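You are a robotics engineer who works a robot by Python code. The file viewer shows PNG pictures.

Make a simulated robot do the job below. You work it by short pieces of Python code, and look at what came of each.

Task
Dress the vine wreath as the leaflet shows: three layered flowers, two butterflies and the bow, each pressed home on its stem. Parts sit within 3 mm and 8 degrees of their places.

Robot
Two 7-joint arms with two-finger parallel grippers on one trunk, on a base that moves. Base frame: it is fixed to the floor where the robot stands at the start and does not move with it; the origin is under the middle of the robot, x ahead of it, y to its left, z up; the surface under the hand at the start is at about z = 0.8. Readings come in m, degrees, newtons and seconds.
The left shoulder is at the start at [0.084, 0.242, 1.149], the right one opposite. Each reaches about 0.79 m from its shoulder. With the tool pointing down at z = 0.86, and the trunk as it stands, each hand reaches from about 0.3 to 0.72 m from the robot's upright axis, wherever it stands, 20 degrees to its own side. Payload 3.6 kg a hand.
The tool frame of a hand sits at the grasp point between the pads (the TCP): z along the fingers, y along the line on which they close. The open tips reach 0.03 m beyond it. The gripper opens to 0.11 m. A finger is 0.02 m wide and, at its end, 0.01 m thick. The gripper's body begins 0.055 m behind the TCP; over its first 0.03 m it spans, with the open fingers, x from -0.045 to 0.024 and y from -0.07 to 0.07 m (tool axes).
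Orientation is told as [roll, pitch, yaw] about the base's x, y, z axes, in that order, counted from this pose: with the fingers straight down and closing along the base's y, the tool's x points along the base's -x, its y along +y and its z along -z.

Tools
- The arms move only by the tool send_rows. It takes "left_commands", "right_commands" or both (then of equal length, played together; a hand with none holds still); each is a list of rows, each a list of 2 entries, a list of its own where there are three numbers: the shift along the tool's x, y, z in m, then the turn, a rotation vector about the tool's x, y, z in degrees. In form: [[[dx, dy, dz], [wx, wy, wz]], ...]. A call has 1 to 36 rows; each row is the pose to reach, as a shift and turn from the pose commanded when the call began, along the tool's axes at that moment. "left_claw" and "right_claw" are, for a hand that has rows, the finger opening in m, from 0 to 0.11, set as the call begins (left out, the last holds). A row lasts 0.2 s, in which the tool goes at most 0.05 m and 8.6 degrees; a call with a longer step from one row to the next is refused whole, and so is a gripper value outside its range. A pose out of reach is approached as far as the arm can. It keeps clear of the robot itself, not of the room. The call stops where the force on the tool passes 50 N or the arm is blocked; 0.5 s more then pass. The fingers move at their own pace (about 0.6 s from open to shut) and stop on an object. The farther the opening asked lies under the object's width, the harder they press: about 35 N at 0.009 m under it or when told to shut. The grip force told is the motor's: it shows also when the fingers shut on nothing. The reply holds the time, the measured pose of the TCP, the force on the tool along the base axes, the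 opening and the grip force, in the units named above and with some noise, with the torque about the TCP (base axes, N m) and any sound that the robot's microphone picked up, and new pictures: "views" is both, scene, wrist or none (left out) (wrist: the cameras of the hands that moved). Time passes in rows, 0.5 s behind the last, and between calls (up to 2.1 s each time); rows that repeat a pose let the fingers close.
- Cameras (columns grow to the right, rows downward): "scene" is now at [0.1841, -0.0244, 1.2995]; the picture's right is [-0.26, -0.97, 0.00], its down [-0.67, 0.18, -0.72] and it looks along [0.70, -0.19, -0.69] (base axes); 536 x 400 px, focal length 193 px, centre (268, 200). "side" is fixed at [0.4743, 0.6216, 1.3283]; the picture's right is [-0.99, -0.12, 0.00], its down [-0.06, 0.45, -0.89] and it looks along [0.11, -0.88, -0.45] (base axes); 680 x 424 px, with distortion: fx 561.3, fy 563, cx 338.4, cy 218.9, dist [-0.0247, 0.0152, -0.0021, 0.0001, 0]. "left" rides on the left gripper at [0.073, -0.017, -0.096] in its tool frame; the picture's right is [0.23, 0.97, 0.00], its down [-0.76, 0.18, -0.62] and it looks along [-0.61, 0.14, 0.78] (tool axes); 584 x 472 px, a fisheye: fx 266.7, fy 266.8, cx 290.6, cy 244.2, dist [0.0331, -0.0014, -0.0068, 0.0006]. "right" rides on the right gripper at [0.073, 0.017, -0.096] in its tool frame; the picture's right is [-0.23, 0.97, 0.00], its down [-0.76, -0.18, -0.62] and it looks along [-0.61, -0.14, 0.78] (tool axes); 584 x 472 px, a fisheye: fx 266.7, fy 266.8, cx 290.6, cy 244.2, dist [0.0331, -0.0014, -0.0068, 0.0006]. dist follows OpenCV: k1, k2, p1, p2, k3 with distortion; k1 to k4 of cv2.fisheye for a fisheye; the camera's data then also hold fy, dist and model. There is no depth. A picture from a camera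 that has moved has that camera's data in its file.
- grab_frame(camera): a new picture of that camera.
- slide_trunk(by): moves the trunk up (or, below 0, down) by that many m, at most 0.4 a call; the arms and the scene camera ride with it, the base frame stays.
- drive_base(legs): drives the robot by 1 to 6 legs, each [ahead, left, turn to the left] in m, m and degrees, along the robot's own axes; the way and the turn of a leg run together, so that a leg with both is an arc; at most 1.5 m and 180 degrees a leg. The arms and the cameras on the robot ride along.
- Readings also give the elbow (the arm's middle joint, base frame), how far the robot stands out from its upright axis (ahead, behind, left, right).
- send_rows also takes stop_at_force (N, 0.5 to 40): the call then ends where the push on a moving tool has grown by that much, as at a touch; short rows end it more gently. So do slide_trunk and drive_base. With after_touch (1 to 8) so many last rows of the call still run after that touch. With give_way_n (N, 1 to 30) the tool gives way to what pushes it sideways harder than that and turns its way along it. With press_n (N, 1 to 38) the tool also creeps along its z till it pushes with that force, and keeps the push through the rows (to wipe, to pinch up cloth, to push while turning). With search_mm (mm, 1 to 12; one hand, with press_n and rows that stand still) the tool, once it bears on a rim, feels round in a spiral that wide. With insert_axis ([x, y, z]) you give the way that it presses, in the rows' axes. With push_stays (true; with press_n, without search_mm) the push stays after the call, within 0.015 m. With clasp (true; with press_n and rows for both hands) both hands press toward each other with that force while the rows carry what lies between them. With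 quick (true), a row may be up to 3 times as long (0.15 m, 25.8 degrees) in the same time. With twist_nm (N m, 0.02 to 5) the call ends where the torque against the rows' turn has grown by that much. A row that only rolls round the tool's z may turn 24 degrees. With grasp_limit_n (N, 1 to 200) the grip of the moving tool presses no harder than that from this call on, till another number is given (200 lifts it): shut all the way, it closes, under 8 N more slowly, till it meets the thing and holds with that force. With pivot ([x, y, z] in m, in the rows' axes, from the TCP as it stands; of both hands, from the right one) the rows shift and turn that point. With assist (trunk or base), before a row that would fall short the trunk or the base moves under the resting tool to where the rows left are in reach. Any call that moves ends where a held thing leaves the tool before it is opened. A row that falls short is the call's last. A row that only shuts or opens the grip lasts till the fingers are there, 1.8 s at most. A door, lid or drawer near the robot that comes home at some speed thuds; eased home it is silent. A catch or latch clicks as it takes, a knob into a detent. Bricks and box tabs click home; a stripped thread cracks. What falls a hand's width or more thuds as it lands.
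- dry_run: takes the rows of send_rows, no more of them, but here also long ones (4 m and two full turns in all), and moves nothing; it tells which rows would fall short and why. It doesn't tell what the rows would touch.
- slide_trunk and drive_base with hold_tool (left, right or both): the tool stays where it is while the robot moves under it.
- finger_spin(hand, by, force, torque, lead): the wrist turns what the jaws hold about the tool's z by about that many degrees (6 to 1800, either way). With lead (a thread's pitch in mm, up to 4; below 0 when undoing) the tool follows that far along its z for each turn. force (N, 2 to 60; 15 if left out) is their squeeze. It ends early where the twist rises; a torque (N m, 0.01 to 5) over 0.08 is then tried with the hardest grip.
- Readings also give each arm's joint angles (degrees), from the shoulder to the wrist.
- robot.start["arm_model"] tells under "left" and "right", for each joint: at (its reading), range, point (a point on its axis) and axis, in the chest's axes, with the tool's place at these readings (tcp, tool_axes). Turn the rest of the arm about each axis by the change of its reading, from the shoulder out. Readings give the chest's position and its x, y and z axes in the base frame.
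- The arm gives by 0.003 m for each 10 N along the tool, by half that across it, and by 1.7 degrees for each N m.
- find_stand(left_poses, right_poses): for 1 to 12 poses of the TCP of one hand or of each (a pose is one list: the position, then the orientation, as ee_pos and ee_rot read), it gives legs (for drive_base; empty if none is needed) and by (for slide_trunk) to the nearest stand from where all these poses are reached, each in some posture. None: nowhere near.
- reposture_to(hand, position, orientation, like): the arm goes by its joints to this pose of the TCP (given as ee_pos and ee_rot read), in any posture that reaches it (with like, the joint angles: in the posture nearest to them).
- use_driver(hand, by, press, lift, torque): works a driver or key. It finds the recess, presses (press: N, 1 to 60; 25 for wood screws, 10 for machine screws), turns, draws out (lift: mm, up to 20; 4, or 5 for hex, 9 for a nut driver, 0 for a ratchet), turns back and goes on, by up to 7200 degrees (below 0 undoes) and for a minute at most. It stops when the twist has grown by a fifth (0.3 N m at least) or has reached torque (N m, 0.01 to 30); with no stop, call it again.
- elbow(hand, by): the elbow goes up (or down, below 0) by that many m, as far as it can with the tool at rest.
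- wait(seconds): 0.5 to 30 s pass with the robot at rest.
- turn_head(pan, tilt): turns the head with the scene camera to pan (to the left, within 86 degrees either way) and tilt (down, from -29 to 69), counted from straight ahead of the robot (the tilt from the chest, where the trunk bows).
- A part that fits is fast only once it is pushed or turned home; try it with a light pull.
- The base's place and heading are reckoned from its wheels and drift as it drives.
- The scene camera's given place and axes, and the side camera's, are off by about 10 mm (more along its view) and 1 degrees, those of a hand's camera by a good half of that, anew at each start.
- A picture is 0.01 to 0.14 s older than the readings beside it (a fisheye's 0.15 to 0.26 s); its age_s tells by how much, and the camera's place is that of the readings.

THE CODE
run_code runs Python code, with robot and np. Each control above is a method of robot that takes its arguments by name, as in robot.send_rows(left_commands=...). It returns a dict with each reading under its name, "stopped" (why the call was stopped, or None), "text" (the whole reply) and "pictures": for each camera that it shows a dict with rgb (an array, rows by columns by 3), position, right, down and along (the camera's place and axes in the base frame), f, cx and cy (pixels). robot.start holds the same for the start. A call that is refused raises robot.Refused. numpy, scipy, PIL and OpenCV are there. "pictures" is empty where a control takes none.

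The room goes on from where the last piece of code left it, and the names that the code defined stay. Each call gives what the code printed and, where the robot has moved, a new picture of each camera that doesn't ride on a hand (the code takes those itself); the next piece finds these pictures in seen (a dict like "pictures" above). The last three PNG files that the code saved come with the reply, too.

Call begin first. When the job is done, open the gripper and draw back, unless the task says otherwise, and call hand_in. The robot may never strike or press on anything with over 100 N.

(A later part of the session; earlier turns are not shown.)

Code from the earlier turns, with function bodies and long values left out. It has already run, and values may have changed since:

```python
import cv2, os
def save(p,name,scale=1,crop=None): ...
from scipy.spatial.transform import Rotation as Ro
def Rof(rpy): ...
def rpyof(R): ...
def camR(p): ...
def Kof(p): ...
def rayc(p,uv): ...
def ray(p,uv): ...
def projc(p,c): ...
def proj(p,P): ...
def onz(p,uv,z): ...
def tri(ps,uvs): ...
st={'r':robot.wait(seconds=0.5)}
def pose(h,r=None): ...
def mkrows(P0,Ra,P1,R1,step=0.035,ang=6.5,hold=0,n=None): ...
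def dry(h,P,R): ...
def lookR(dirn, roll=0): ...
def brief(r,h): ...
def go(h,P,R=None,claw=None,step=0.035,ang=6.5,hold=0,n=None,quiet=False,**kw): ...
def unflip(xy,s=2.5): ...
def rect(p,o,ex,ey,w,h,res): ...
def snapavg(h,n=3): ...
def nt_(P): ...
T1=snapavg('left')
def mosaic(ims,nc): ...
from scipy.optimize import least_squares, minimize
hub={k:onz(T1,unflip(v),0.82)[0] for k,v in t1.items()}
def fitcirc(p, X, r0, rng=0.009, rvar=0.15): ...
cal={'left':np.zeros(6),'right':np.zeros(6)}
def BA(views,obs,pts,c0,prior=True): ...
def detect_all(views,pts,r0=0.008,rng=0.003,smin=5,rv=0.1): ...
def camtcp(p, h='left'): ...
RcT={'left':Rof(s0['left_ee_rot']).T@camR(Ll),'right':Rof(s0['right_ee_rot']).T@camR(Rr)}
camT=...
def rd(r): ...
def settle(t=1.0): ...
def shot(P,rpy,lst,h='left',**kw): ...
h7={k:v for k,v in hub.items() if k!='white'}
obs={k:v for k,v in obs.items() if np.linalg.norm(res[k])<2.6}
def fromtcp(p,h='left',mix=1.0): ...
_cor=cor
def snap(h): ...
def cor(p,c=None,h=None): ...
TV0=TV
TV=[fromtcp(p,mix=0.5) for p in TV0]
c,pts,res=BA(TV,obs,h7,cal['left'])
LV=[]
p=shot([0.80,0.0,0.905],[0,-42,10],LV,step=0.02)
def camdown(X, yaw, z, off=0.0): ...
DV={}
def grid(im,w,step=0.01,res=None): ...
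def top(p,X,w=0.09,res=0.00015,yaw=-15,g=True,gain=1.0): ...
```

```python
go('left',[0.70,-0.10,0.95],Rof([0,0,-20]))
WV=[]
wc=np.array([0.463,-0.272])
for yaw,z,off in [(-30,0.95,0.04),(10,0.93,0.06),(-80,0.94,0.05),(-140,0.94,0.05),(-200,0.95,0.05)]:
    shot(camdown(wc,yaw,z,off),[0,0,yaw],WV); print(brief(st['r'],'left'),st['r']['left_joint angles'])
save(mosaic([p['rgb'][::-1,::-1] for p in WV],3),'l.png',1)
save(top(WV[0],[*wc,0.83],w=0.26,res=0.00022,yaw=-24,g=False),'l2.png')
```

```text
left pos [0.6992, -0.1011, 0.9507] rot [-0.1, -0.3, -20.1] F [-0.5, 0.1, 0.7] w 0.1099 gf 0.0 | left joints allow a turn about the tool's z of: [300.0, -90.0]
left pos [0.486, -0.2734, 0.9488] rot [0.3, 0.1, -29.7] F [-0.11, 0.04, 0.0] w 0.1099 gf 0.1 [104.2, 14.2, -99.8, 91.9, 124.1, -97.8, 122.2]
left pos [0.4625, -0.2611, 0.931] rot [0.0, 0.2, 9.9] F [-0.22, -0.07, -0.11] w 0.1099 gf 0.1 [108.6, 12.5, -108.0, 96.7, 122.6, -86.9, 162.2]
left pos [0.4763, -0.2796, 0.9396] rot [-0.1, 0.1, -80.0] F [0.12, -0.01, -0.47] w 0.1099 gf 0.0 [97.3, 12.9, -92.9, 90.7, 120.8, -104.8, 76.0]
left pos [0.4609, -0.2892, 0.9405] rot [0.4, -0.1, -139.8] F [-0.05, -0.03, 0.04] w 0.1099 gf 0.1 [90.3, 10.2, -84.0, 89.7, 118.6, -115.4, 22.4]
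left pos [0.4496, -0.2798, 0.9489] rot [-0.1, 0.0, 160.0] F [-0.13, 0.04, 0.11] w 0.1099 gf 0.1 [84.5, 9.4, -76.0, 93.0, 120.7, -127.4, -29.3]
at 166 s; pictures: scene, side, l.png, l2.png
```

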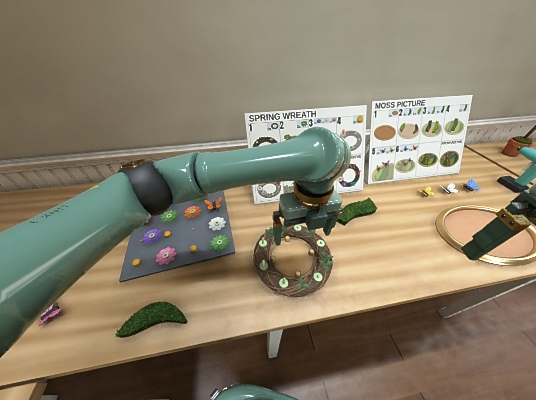

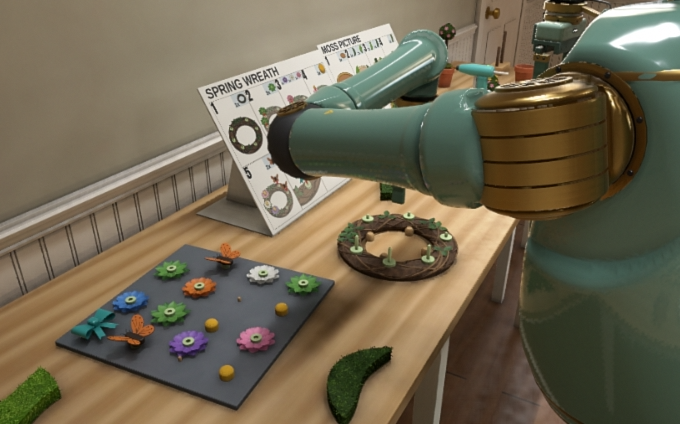

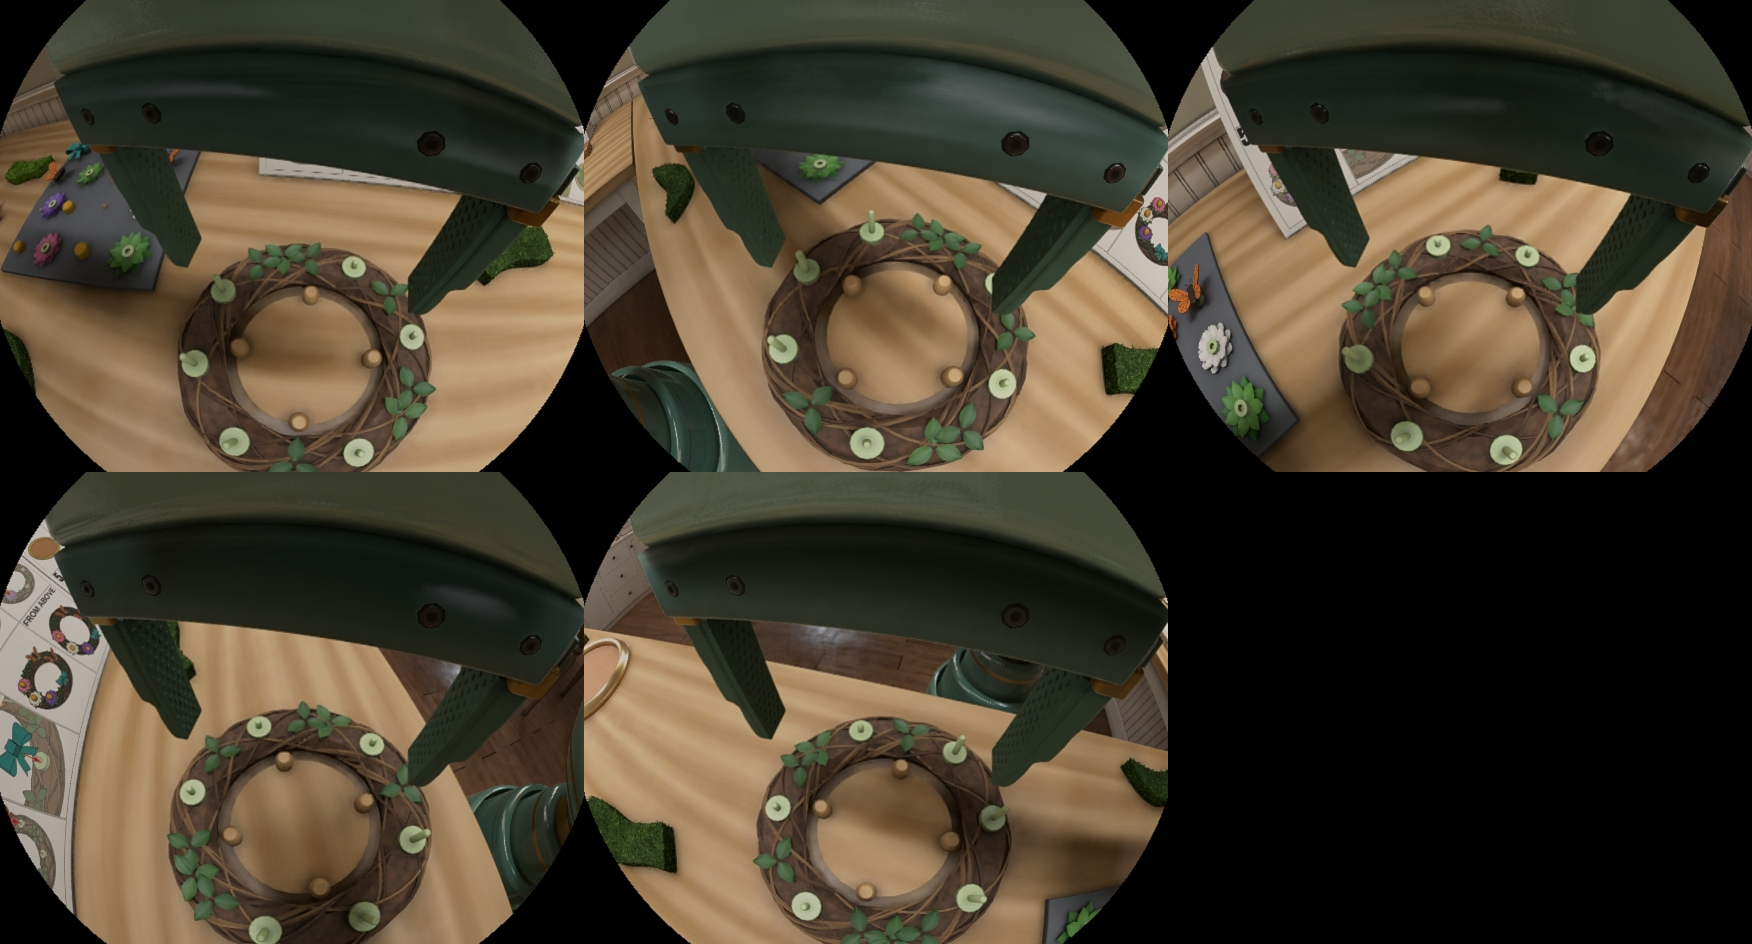

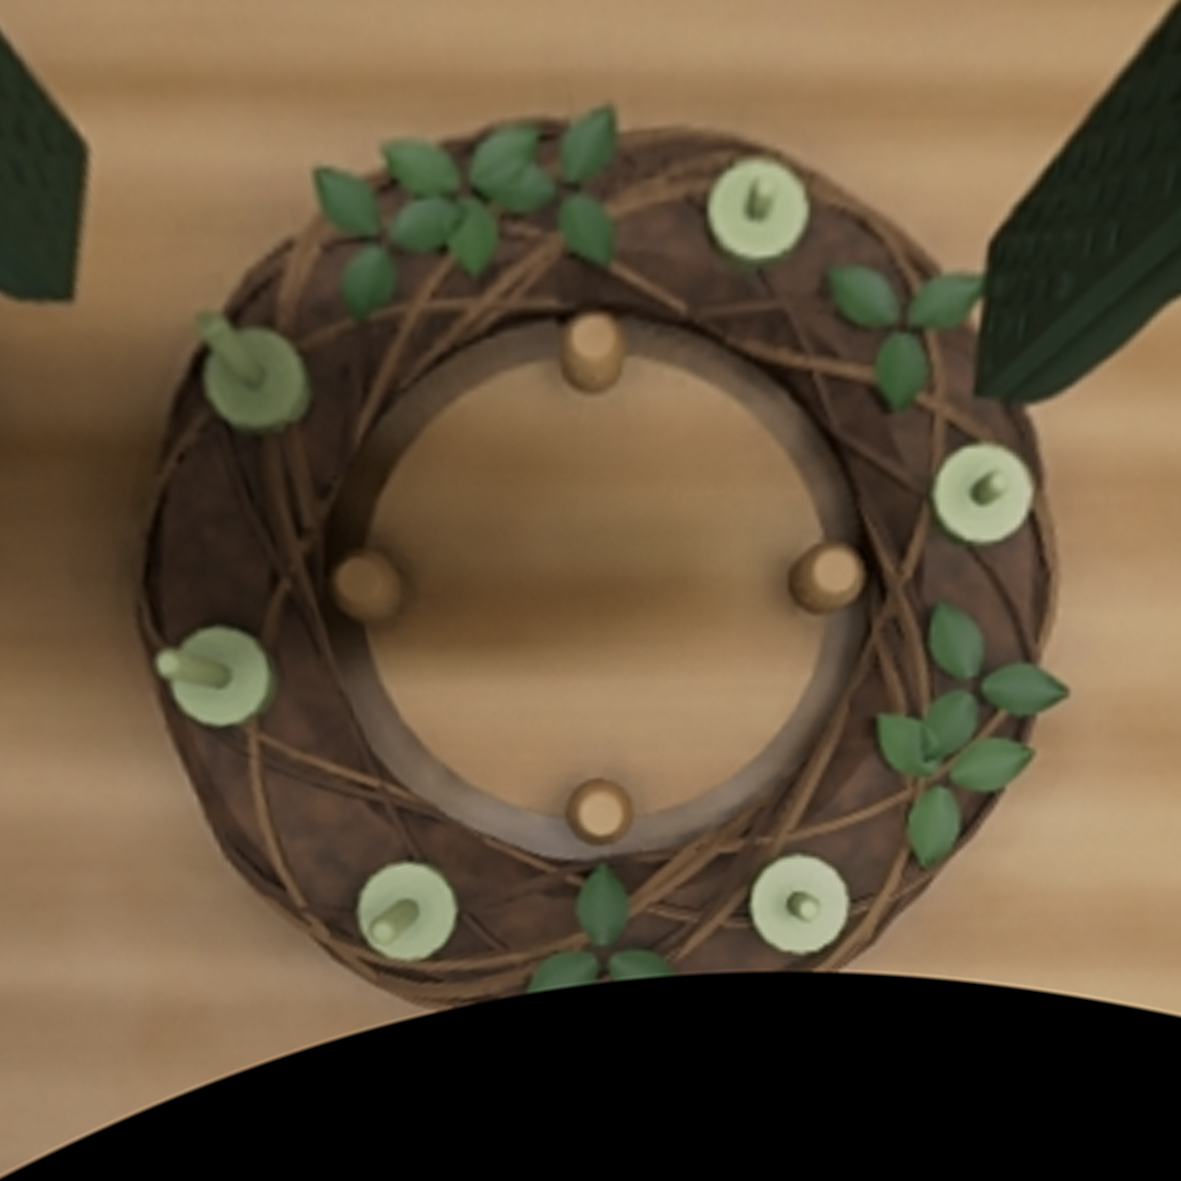

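```python
a=np.radians(-24); up=np.array([np.cos(a),np.sin(a),0]); rt=np.array([np.sin(a),-np.cos(a),0])
px=dict(pink=(255,378),white=(219,676),purple=(407,911),bow=(799,904),b2=(982,493),b1=(758,208))
seat={k:np.r_[wc,0.83]+rt*(v[0]-590.5)*0.00022-up*(v[1]-590.5)*0.00022 for k,v in px.items()}
def tri_all(views,obs,keys):
    out={}
    for k in keys:
        ii=[i for (i,kk) in obs if kk==k]
        X,e=tri([cor(views[i]) for i in ii],[obs[i,k] for i in ii]); out[k]=X; print(k,X,ii,np.array(e).tolist())
    return out
for it in range(2):
    obsW,ims=detect_all(WV,seat,r0=0.011,rng=0.003,smin=4)
    seat=tri_all(WV,obsW,seat)
save(mosaic(ims,6),'l.png')
angs=dict(pink=150,white=195,purple=240,bow=300,b2=12,b1=65)
XY=np.array([seat[k][:2] for k in angs])
o=least_squares(lambda v:np.linalg.norm(XY-v[:2],axis=1)-v[2],[*wc,0.085]); print(o.x,o.fun); wc=o.x[:2]
for k in angs:
    d=seat[k][:2]-wc; print(k,(np.degrees(np.arctan2(d[1],d[0]))-angs[k]+90+180)%360-180)
```

```text
pink [ 0.5372 -0.2232  0.8272] [0, 1, 2, 3, 4] [[-0.4, -0.3], [0.6, -0.3], [-0.7, 1.5], [0.4, -1.7], [-0.2, 0.5]]
white [ 0.4796 -0.1891  0.8272] [0, 1, 2, 3, 4] [[-0.3, -0.2], [0.5, -0.3], [-0.5, 1.4], [0.3, -1.4], [-0.3, 0.5]]
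purple [ 0.4148 -0.2058  0.8274] [0, 1, 2, 3, 4] [[-0.2, -0.1], [0.4, -0.3], [-0.4, 1.2], [0.3, -1.4], [-0.1, 0.7]]
bow [ 0.3805 -0.2863  0.8273] [0, 1, 2, 3, 4] [[-0.1, -0.2], [0.5, -0.2], [-0.3, 1.2], [0.3, -1.3], [-0.1, 0.6]]
b2 [ 0.4476 -0.361   0.8273] [0, 1, 2, 3, 4] [[-0.1, -0.2], [0.3, -0.3], [-0.3, 1.2], [0.3, -1.3], [-0.2, 0.6]]
b1 [ 0.526  -0.3411  0.8266] [0, 2, 3, 4] [[-0.1, -0.3], [-0.5, 1.1], [0.1, -1.4], [-0.1, 0.4]]
pink [ 0.5373 -0.2231  0.8269] [0, 1, 2, 3, 4] [[-0.3, -0.3], [0.6, -0.3], [-0.6, 1.4], [0.3, -1.4], [-0.3, 0.4]]
white [ 0.4796 -0.1891  0.8272] [0, 1, 2, 3, 4] [[-0.3, -0.2], [0.5, -0.3], [-0.5, 1.3], [0.3, -1.3], [-0.3, 0.6]]
purple [ 0.4148 -0.2058  0.8274] [0, 1, 2, 3, 4] [[-0.2, -0.1], [0.4, -0.3], [-0.4, 1.2], [0.3, -1.4], [-0.2, 0.7]]
bow [ 0.3805 -0.2863  0.8273] [0, 1, 2, 3, 4] [[-0.1, -0.2], [0.5, -0.2], [-0.4, 1.2], [0.3, -1.3], [-0.1, 0.5]]
b2 [ 0.4476 -0.361   0.8274] [0, 1, 2, 3, 4] [[-0.1, -0.2], [0.3, -0.3], [-0.3, 1.2], [0.3, -1.3], [-0.2, 0.6]]
b1 [ 0.5259 -0.3407  0.8273] [0, 1, 2, 3, 4] [[0.1, -0.2], [-0.5, -0.3], [-0.4, 1.1], [-0.0, -1.4], [-0.4, 0.5]]
[ 0.4674 -0.2757  0.0875] [ 0.      0.     -0.     -0.      0.     -0.0001]
pink -23.029343079889145
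white -23.049918931586888
purple -23.02906152993171
bow -23.03036969869413
b2 -25.02914400933605
b1 -22.993216692373494
at 166 s; pictures: l.png
```

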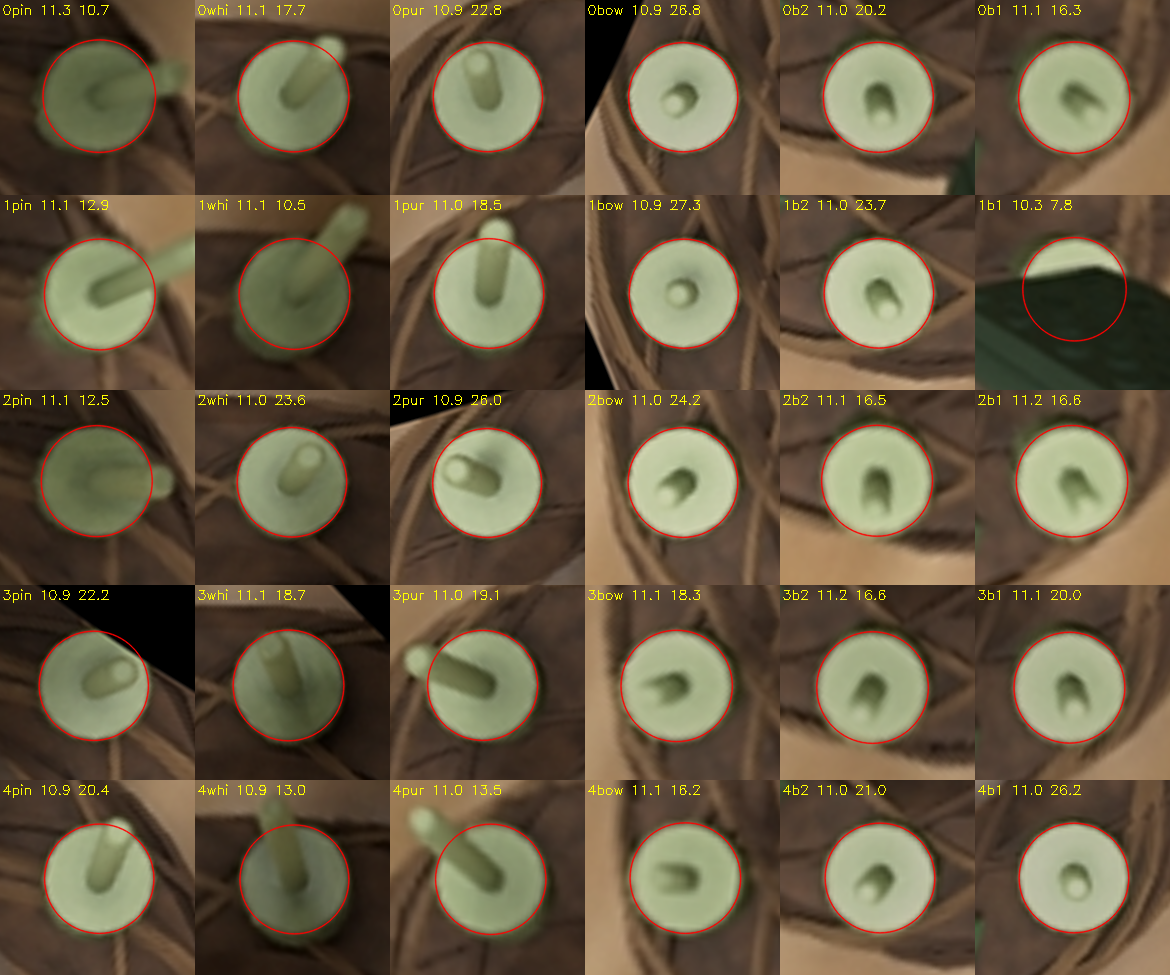

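```python
WY=-23.03
def vert(p,X,w=0.06,res=0.00015,g=True,gain=1.0,dirn=None):
    q=cor(p); d=np.array(X)-q['position'] if dirn is None else np.array([np.cos(np.radians(dirn)),np.sin(np.radians(dirn)),0.]); d[2]=0; d/=np.linalg.norm(d); rt=np.array([d[1],-d[0],0])
    im=rect(q,X,rt,[0,0,1],w,w,res)
    if gain!=1: im=np.clip(im*gain,0,255).astype(np.uint8)
    return grid(im,w,0.005) if g else im
ims=[vert(WV[1],seat['pink']+[0,0,.02],gain=1.2),vert(WV[4],seat['purple']+[0,0,.02],gain=1.2),vert(WV[4],seat['bow']+[0,0,.02],gain=1.2),
 vert(LV[1],hub['orange'],w=0.06,gain=1.5),vert(LV[1],hub['G3'],gain=1.5),vert(LV[0],hub['G1'],gain=1.5)]
save(mosaic(ims,3),'l.png',1.2)
# tray corners
print(tri([cor(LV[0]),cor(T1)],[unflip((96,876)),unflip((276,1064))]))
print(tri([cor(LV[1]),cor(T1)],[unflip((856,806)),unflip((1081,542))]))
print('pin',tri([cor(LV[0]),cor(T1)],[unflip((716,806)),unflip((843,902))]))
print('Y1',tri([cor(LV[0]),cor(T1)],[unflip((689,948)),unflip((816,1120))]))
```

```text
(array([0.6534, 0.1413, 0.8064]), [array([0.9, 0.4]), array([-0.8,  0.1])])
(array([ 0.8541, -0.2339,  0.8076]), [array([-0.2,  0. ]), array([0.1, 0. ])])
pin (array([ 0.7065, -0.0703,  0.8149]), [array([-0.,  0.]), array([ 0., -0.])])
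Y1 (array([ 0.6359, -0.049 ,  0.8208]), [array([ 0.3, -0. ]), array([-0.3,  0. ])])
at 166 s; pictures: l.png
```

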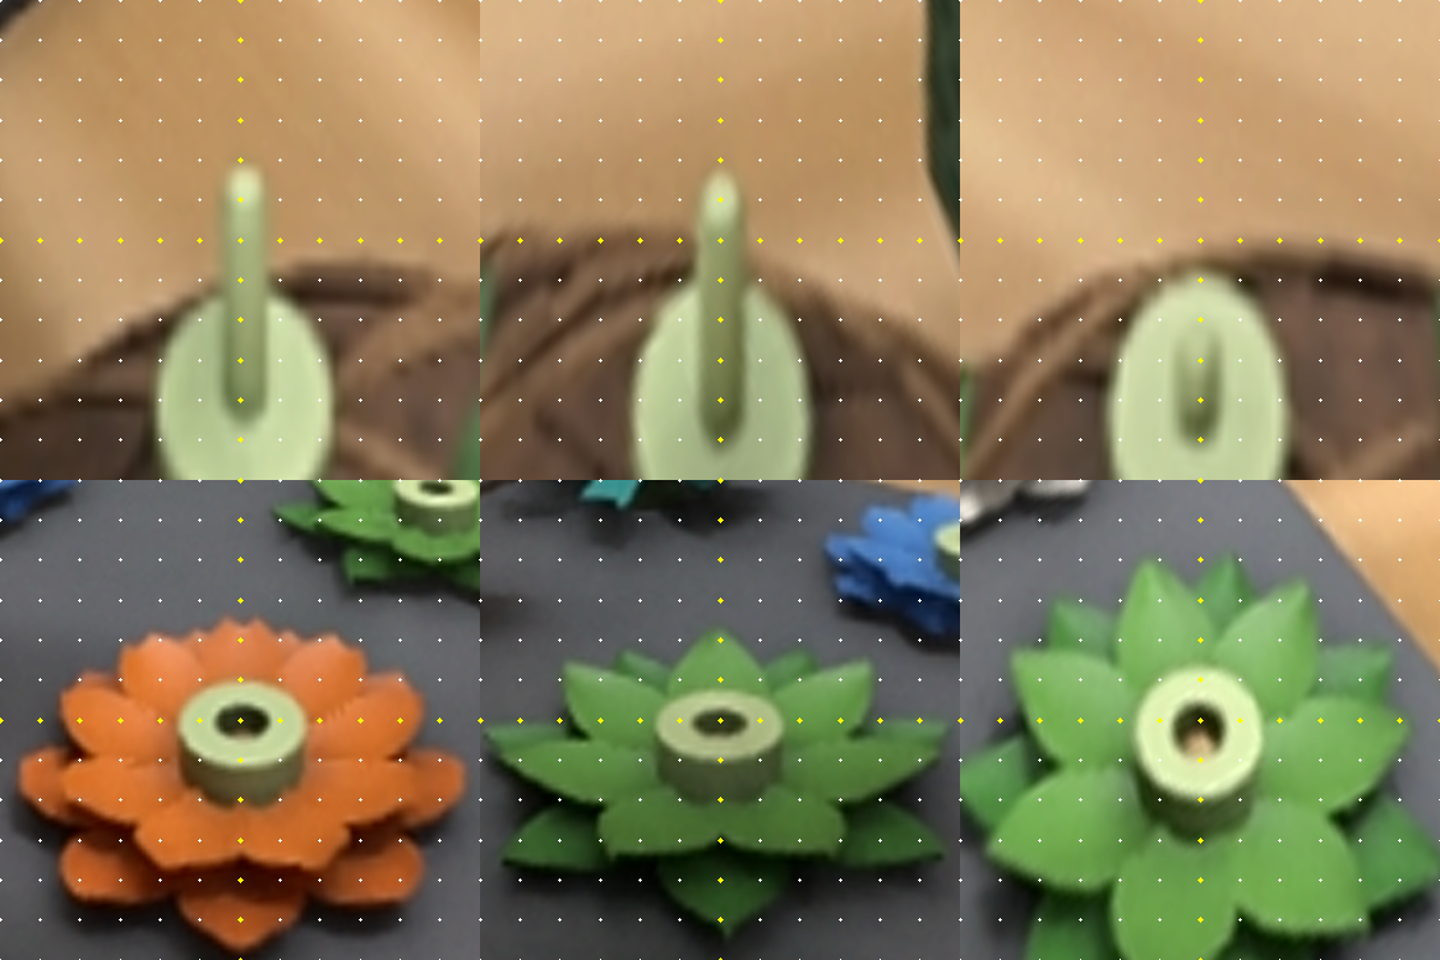

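```python
def rel(h,d,dyaw=0,claw=None,n=None,step=0.02,hold=0,quiet=False,**kw):
    P0,Ra=pose(h); R1=Ro.from_euler('z',dyaw,degrees=True).as_matrix()@Ra
    return go(h,P0+np.array(d,float),R1,claw=claw,n=n,step=step,hold=hold,quiet=quiet,**kw)
go('left',[0.56,-0.17,0.96],Rof([0,0,-110]))
go('left',[0.678,-0.035,0.90],Rof([0,0,-17]),claw=0.016); settle()
go('left',[0.678,-0.035,0.852],Rof([0,0,-17])); settle()
p=snapavg('left',2); save(p['rgb'][::-1,::-1].copy(),'l.png',2.5); FV=p
r=rel('left',[0,0,-0.02],n=14,stop_at_force=2.5); r=settle(); print(brief(r,'left'))
p=snapavg('left',2); FV2=p; print(p['cam0']['position'],camtcp(p['cam0'])[0])
rel('left',[0,0,0.03])
```

```text
left pos [0.5611, -0.1681, 0.9602] rot [-0.2, 0.0, -110.0] F [-0.2, 0.2, -0.1] w 0.1099 gf 0.1 | left joints allow a turn about the tool's z of: [240.0, -160.0]
left pos [0.6772, -0.0365, 0.9016] rot [0.0, -0.1, -17.1] F [0.7, 0.2, 0.7] w 0.0163 gf 0.1 | left joints allow a turn about the tool's z of: [280.0, -70.0]
left pos [0.6786, -0.0335, 0.8498] rot [0.1, -0.1, -17.2] F [0.4, 0.3, 0.8] w 0.0163 gf 0.1 | left joints allow a turn about the tool's z of: [270.0, -70.0]
left pos [0.6782, -0.0335, 0.8403] rot [0.0, -0.1, -17.2] F [-0.8, 1.7, 1.7] w 0.0162 gf 0.1 STOPPED: stopped in row 11 (left hand): the force on the tool changed by as much as was asked; the commanded pose now lies on the row's line, as far along as the tool got | left joints allow a turn about the tool's z of: [270.0, -70.0] ; stopped in row 11 (left hand): the force on the tool changed by as much as was asked; the commanded pose now lies on the row's line, as far along as the tool got
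left pos [0.6782, -0.0336, 0.8403] rot [0.0, -0.1, -17.2] F [-0.68, 0.87, 1.44] w 0.0162 gf 0.1
[ 0.6048 -0.0282  0.9346] [ 0.6796 -0.0337  0.8387]
left pos [0.6803, -0.0336, 0.8685] rot [0.0, -0.1, -17.2] F [0.3, 1.3, -1.0] w 0.0163 gf 0.0 | left joints allow a turn about the tool's z of: [280.0, -70.0]
at 180 s; pictures: scene, side, l.png
```

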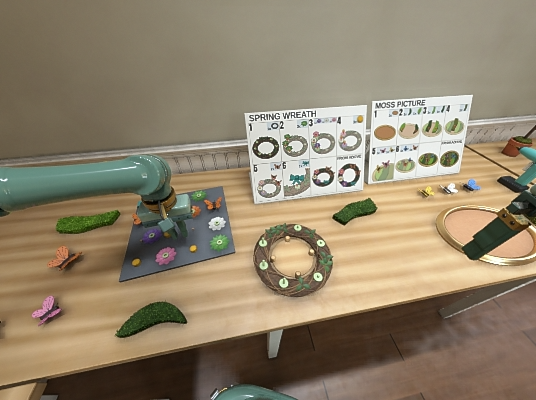

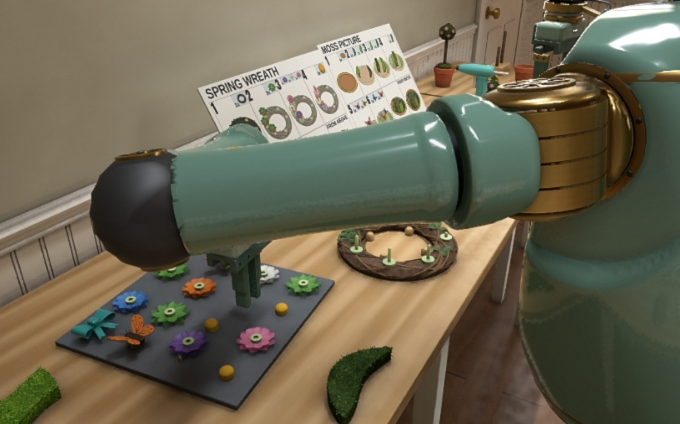

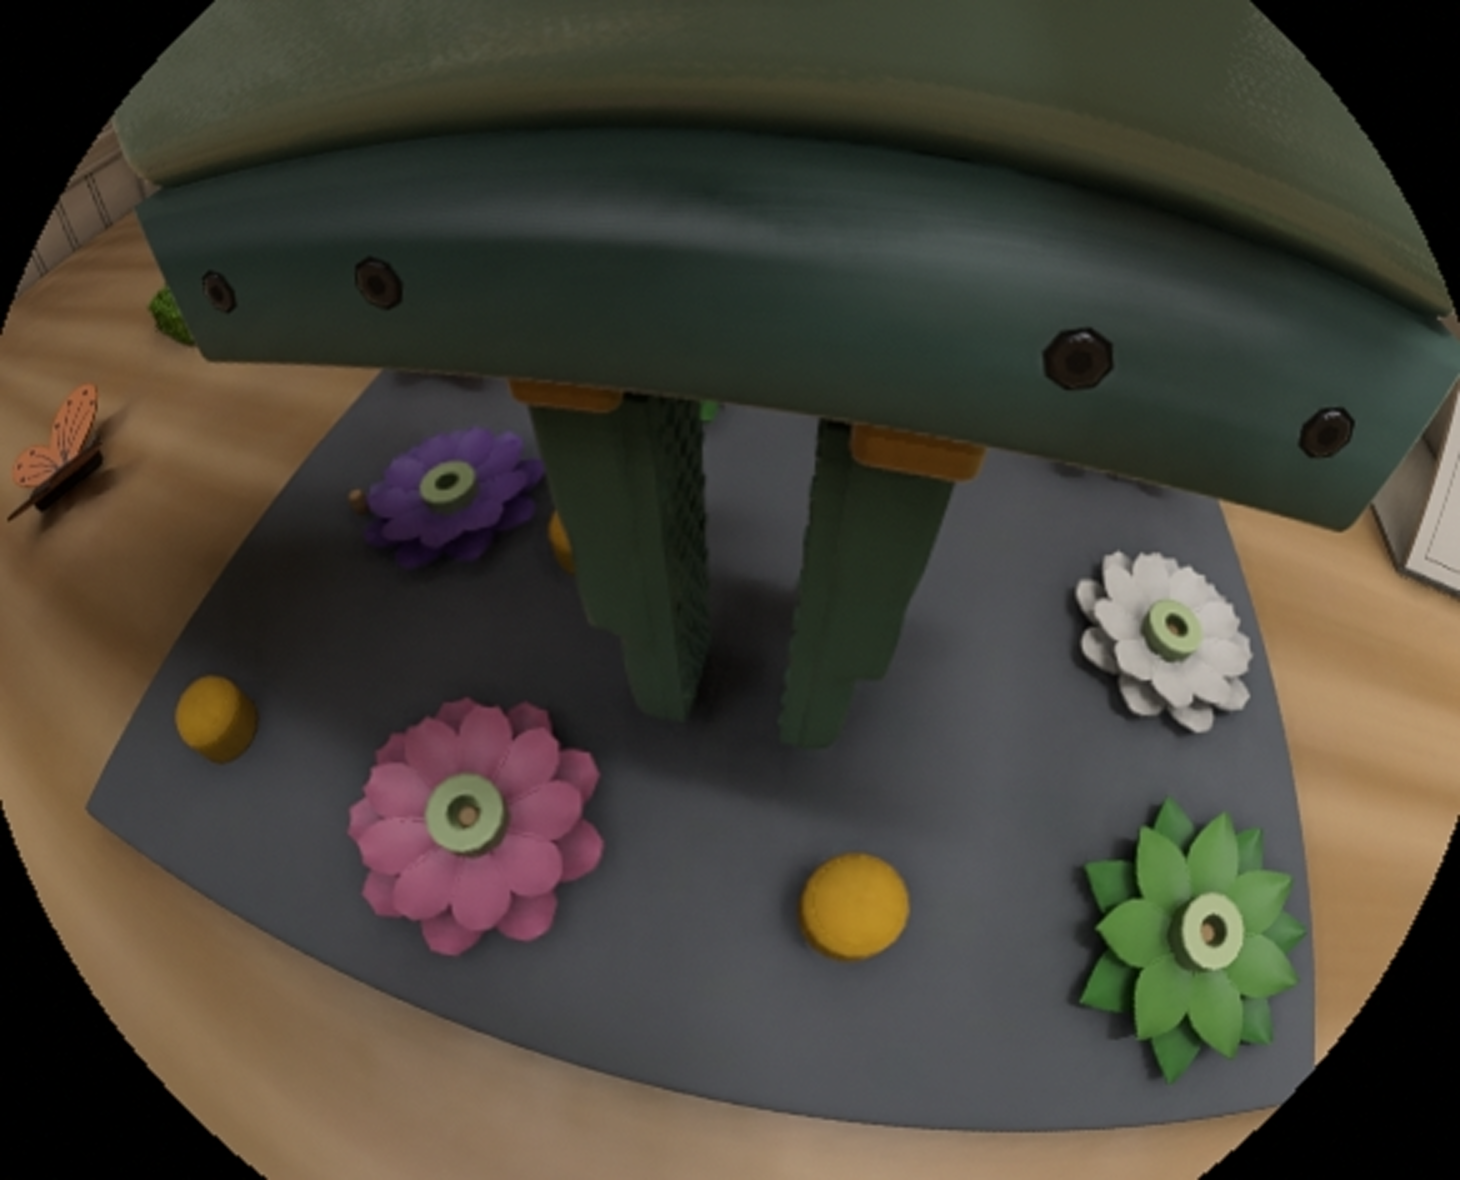

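```python
def bodymask(p,gap):
    pass
def localize(p,fids,rng=0.002,smin=5,verbose=True,skip=()):
    q=cor(p); ob={}; ims=[]
    for k,(X,r0) in fids.items():
        if k in skip: continue
        uv=proj(q,X)[0]
        if not(10<uv[0]<574 and 12<uv[1]<300): continue
        Y,r,s,vis=fitcirc(q,X,r0,rng,0.1); ok=s>smin and abs(r-r0)<r0*0.045 and np.linalg.norm(Y-X)<rng*1.6
        cv2.putText(vis,f'{k[:5]} {r*1e3:.1f} {s:.1f}',(2,14),0,0.45,(255,255,0) if ok else (255,0,0),1); ims.append(cv2.resize(vis,(160,160)))
        if ok: ob[k]=proj(q,Y)[0]
    def mk(x):
        u=dict(q); Rx=Ro.from_rotvec(x[3:]).as_matrix(); u['position']=q['position']+x[:3]; u['right'],u['down'],u['along']=(Rx@camR(q)).T; return u
    def f(x): 
        u=mk(x); return np.r_[np.concatenate([(proj(u,fids[k][0])[0]-ob[k])/0.25 for k in ob]+[np.zeros(0)]),x[:3]/0.0007,x[3:]/np.radians(0.08)]
    o=least_squares(f,np.zeros(6),x_scale=0.001,loss='soft_l1',f_scale=2.0); u=mk(o.x)
    Rt=camR(u)@(RcT['left']@Ro.from_rotvec(cal['left'][3:]).as_matrix()).T; u['Rt']=Rt
    u['T']=u['position']-Rt@(camT['left']+RcT['left']@cal['left'][:3]); u['ims']=ims; u['n']=len(ob)
    if verbose: print('loc',(o.x[:3]*1e3).round(2),np.degrees(o.x[3:]).round(2),{k:(o.fun[2*i:2*i+2]*0.25).round(1).tolist() for i,k in enumerate(ob)},'TCP',u['T'],rpyof(Rt).round(2))
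    return u
for k in hub: hub[k][2]=0.8182
TF={k:(hub[k].copy(),0.008) for k in hub if k!='white'}
u=localize(FV,TF); u2=localize(FV2,TF)
def tool_pt(uv,z,h='left'):
    Rc=RcT[h]@Ro.from_rotvec(cal[h][3:]).as_matrix(); o=camT[h]+RcT[h]@cal[h][:3]
    d=rayc(FV,uv)@Rc.T; return o+d*((z-o[2])/d[:,2])[:,None]
print('tips',tool_pt([unflip(v) for v in[(687,721),(782,744),(640,712),(833,747),(709,640)]],0.031))
def phase(q,X,n,r1,r2,z):
    X=np.array([X[0],X[1],z]); th=np.radians(np.arange(0,360,1.)); rs=np.linspace(r1,r2,8)
    G=X+np.stack([np.outer(rs,np.cos(th)),np.outer(rs,np.sin(th)),np.zeros((8,360))],-1)
    uv=proj(q,G.reshape(-1,3)).reshape(8,360,2).astype(np.float32); im=cv2.remap(q['rgb'],uv[...,0],uv[...,1],cv2.INTER_LINEAR).astype(float)
    return im,th
ims=[]
for k,p in [('G1',TV[1]),('G2',TV[9]),('G3',DV['G3']),('pink',TV[7]),('white',TV[1]),('purple',TV[7])]:
    ims.append(top(p,[*hub[k][:2],0.812],w=0.08,res=0.0002,yaw=-16.7,gain=1.3))
save(mosaic(ims,3),'l.png',1.2)
```

```text
loc [0.35 0.05 0.56] [-0.02  0.01  0.01] {'G1': [-0.1, -0.0], 'purple': [0.1, -0.2], 'pink': [0.0, 0.2]} TCP [ 0.6795 -0.0339  0.8509] [ -0.04  -0.09 -17.2 ]
loc [ 0.87 -0.46 -0.43] [-0.04  0.02 -0.  ] {'G1': [-0.0, 0.0], 'purple': [-0.0, -0.2], 'pink': [0.0, 0.1]} TCP [ 0.6797 -0.0342  0.839 ] [ -0.06  -0.07 -17.21]
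tips [[ 0.0088  0.0087  0.031 ]
 [ 0.0095 -0.01    0.031 ]
 [ 0.009   0.0181  0.031 ]
 [ 0.0082 -0.0196  0.031 ]
 [-0.0102  0.0089  0.031 ]]
at 180 s; pictures: l.png
```

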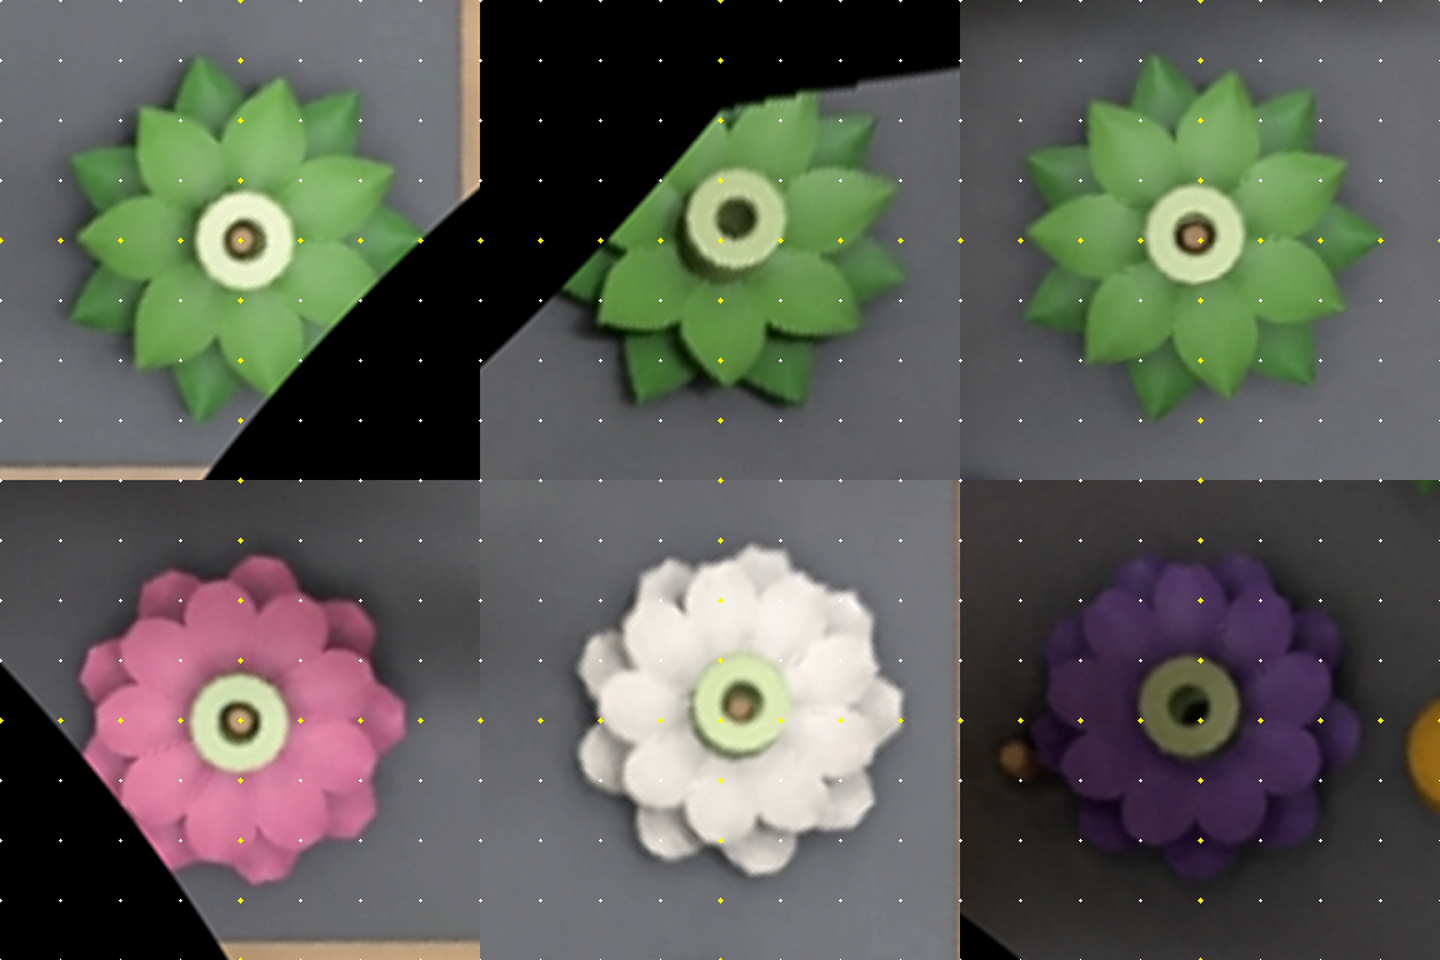

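```python
TIP=0.031
def look(fids,n=2,t=0.8,**kw):
    settle(t); p=snapavg('left',n); u=localize(p,fids,**kw); u['p']=p; return u
def corr(u,P,yaw,**kw):
    # relative move from the visually measured pose to (P, upright at yaw)
    d=u['Rt'].T@(np.array(P)-u['T']); w=Ro.from_matrix(u['Rt'].T@Rof([0,0,yaw])).as_rotvec(degrees=True)
    n=max(1,int(np.ceil(max(np.linalg.norm(d)/0.01,np.linalg.norm(w)/4))))
    r=robot.send_rows(left_commands=[[(d*i/n).tolist(),(w*i/n).tolist()] for i in range(1,n+1)],**kw); st['r']=r
    if r['stopped']: print(brief(r,'left'))
    return r
def servo(P,yaw,fids,tol=0.0003,it=4,**kw):
    for i in range(it):
        u=look(fids,verbose=False,**kw); e=np.array(P)-u['T']; a=rpyof(u['Rt'])-[0,0,yaw]
        print(' servo',u['n'],(e*1e3).round(2),a.round(2))
        if np.linalg.norm(e[:2])<tol and abs(e[2])<0.001 and np.abs(a).max()<0.5: break
        if i<it-1: corr(u,P,yaw)
    return u
def down(dz,n,f=None,**kw):
    rows=[[[0,0,dz*i/n],[0,0,0]] for i in range(1,n+1)]
    if f: kw['stop_at_force']=f
    r=robot.send_rows(left_commands=rows,**kw); st['r']=r; print(brief(r,'left')); return r
def view(p,name='l.png',s=2.5,crop=None,gain=1.0):
    a=p['rgb'][::-1,::-1].copy()
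    if gain!=1: a=np.clip(a*gain,0,255).astype(np.uint8)
    save(a,name,s,crop)
TY=-16.7
P=np.r_[hub['G1'][:2],0.8182+TIP+0.008]
go('left',[0.678,-0.035,0.885],Rof([0,0,TY]),quiet=True)
go('left',P+[0,0,0.025],Rof([0,0,TY]),claw=0.024,quiet=True); settle(0.6)
go('left',P,Rof([0,0,TY]),quiet=True)
u=servo(P,TY,TF)
view(u['p'],gain=1.3); save(mosaic(u['ims'],6),'l2.png')
```

```text
servo 2 [-1.78  0.37 -0.02] [ 0.14  0.12 -0.11]
 servo 2 [ 0.09 -0.74 -0.23] [-0.45 -0.24 -0.11]
 servo 2 [ 0.    1.16 -0.48] [0.13 0.11 0.45]
 servo 2 [ 0.31 -0.48  0.28] [ 0.06 -0.38 -0.05]
at 189 s; pictures: scene, side, l.png, l2.png
```

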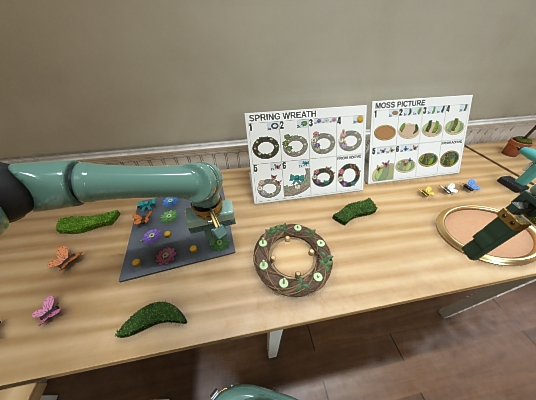

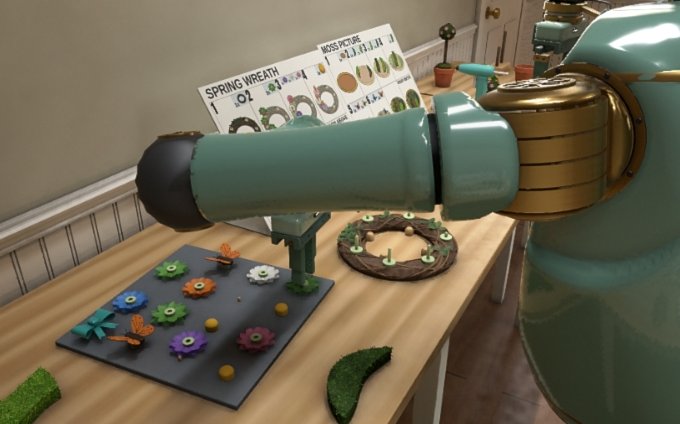

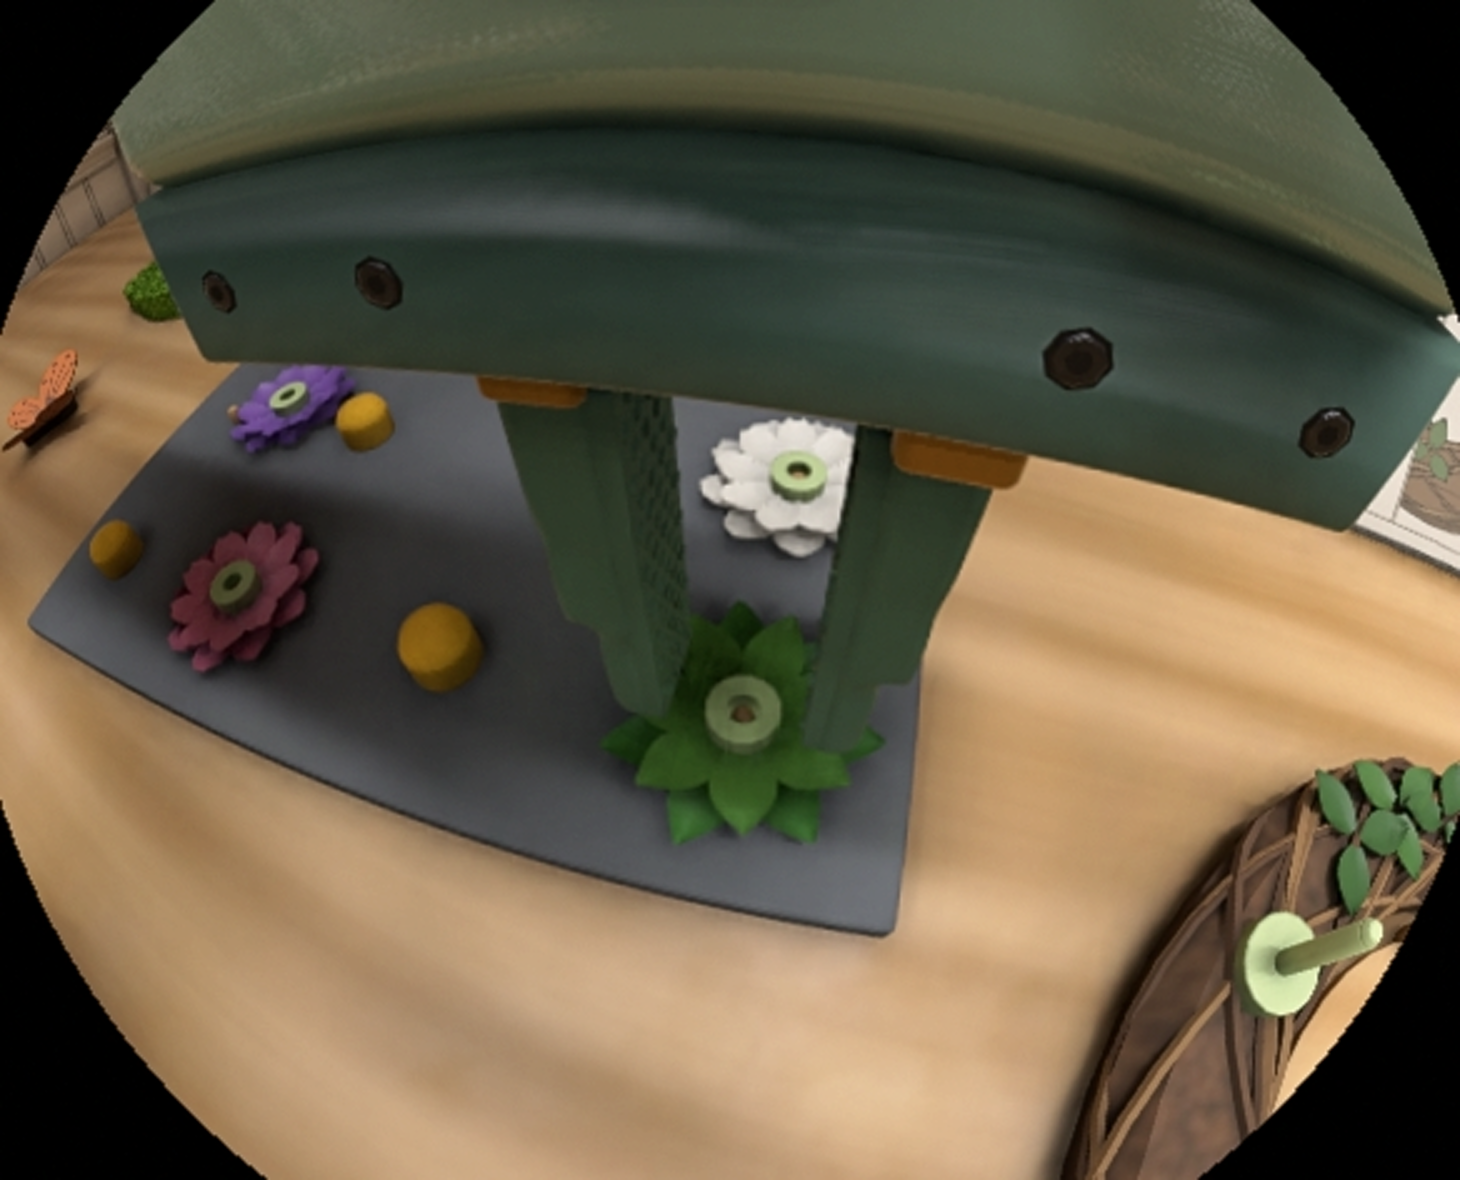

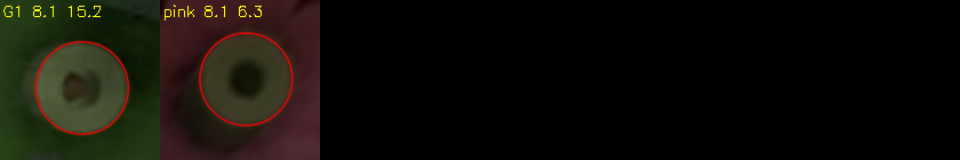

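```python
r=down(0.016,20,f=2.0)
u=look(TF); print(brief(st['r'],'left')); print('tip z',u['T'][2]-TIP)
view(u['p'],s=5,crop=(200,190,400,370),gain=1.6)
```

```text
left pos [0.6132, -0.1216, 0.8474] rot [0.1, -0.4, -16.8] F [0.5, -1.3, 0.1] w 0.0246 gf 0.0 STOPPED: stopped in row 14 (left hand): the force on the tool changed by as much as was asked; the commanded pose now lies on the row's line, as far along as the tool got | left joints allow a turn about the tool's z of: [290.0, -50.0] ; stopped in row 14 (left hand): the force on the tool changed by as much as was asked; the commanded pose now lies on the row's line, as far along as the tool got
loc [ 0.41  0.88 -0.53] [-0.04  0.01  0.09] {'G1': [0.1, 0.2], 'pink': [-0.0, -0.3]} TCP [ 0.6142 -0.1202  0.8473] [  0.03  -0.32 -16.74]
left pos [0.613, -0.1216, 0.8474] rot [0.1, -0.4, -16.8] F [0.31, -0.06, 0.15] w 0.0246 gf 0.1
tip z 0.8163243398091965
at 193 s; pictures: scene, side, l.png
```

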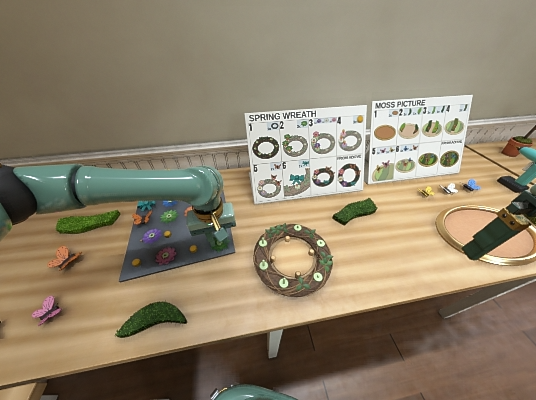

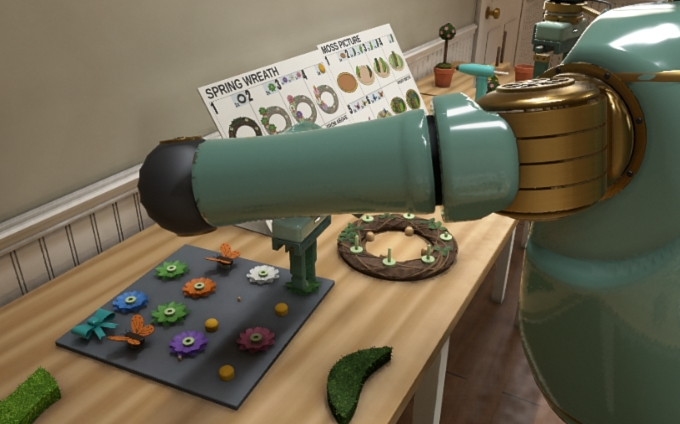

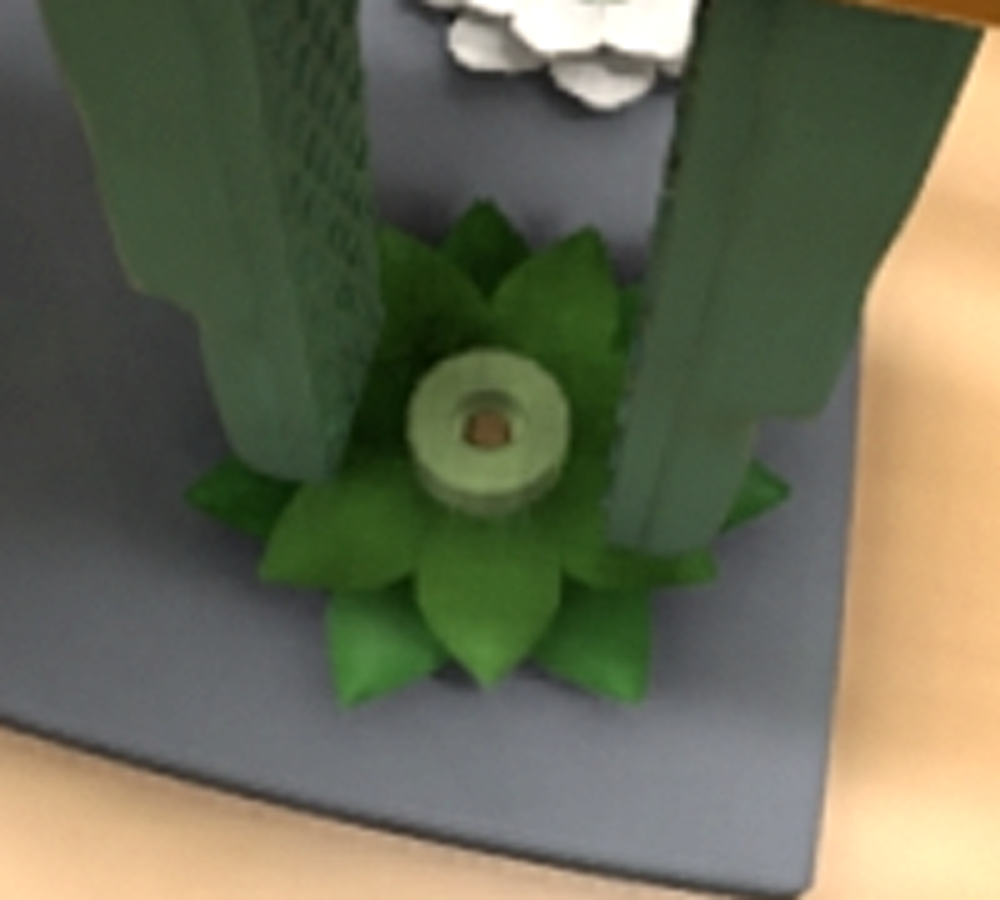

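```python
r=down(0.006,12,f=4.0)
u=look(TF); print(brief(st['r'],'left')); print('tip z',u['T'][2]-TIP)
view(u['p'],s=5,crop=(200,190,400,370),gain=1.6)
```

```text
left pos [0.6136, -0.1219, 0.8473] rot [0.1, -0.4, -16.8] F [0.2, 0.2, 1.7] w 0.0246 gf 0.0 STOPPED: stopped in row 5 (left hand): the force on the tool changed by as much as was asked; the commanded pose now lies on the row's line, as far along as the tool got | left joints allow a turn about the tool's z of: [290.0, -50.0] ; stopped in row 5 (left hand): the force on the tool changed by as much as was asked; the commanded pose now lies on the row's line, as far along as the tool got
loc [ 0.59  1.08 -0.68] [-0.04  0.01  0.09] {'G1': [0.1, 0.2], 'pink': [-0.0, -0.3]} TCP [ 0.6143 -0.1202  0.8471] [  0.01  -0.33 -16.73]
left pos [0.613, -0.1218, 0.8473] rot [0.1, -0.4, -16.8] F [-0.05, -0.54, 1.52] w 0.0246 gf 0.1
tip z 0.8160730123937875
at 196 s; pictures: scene, side, l.png
```

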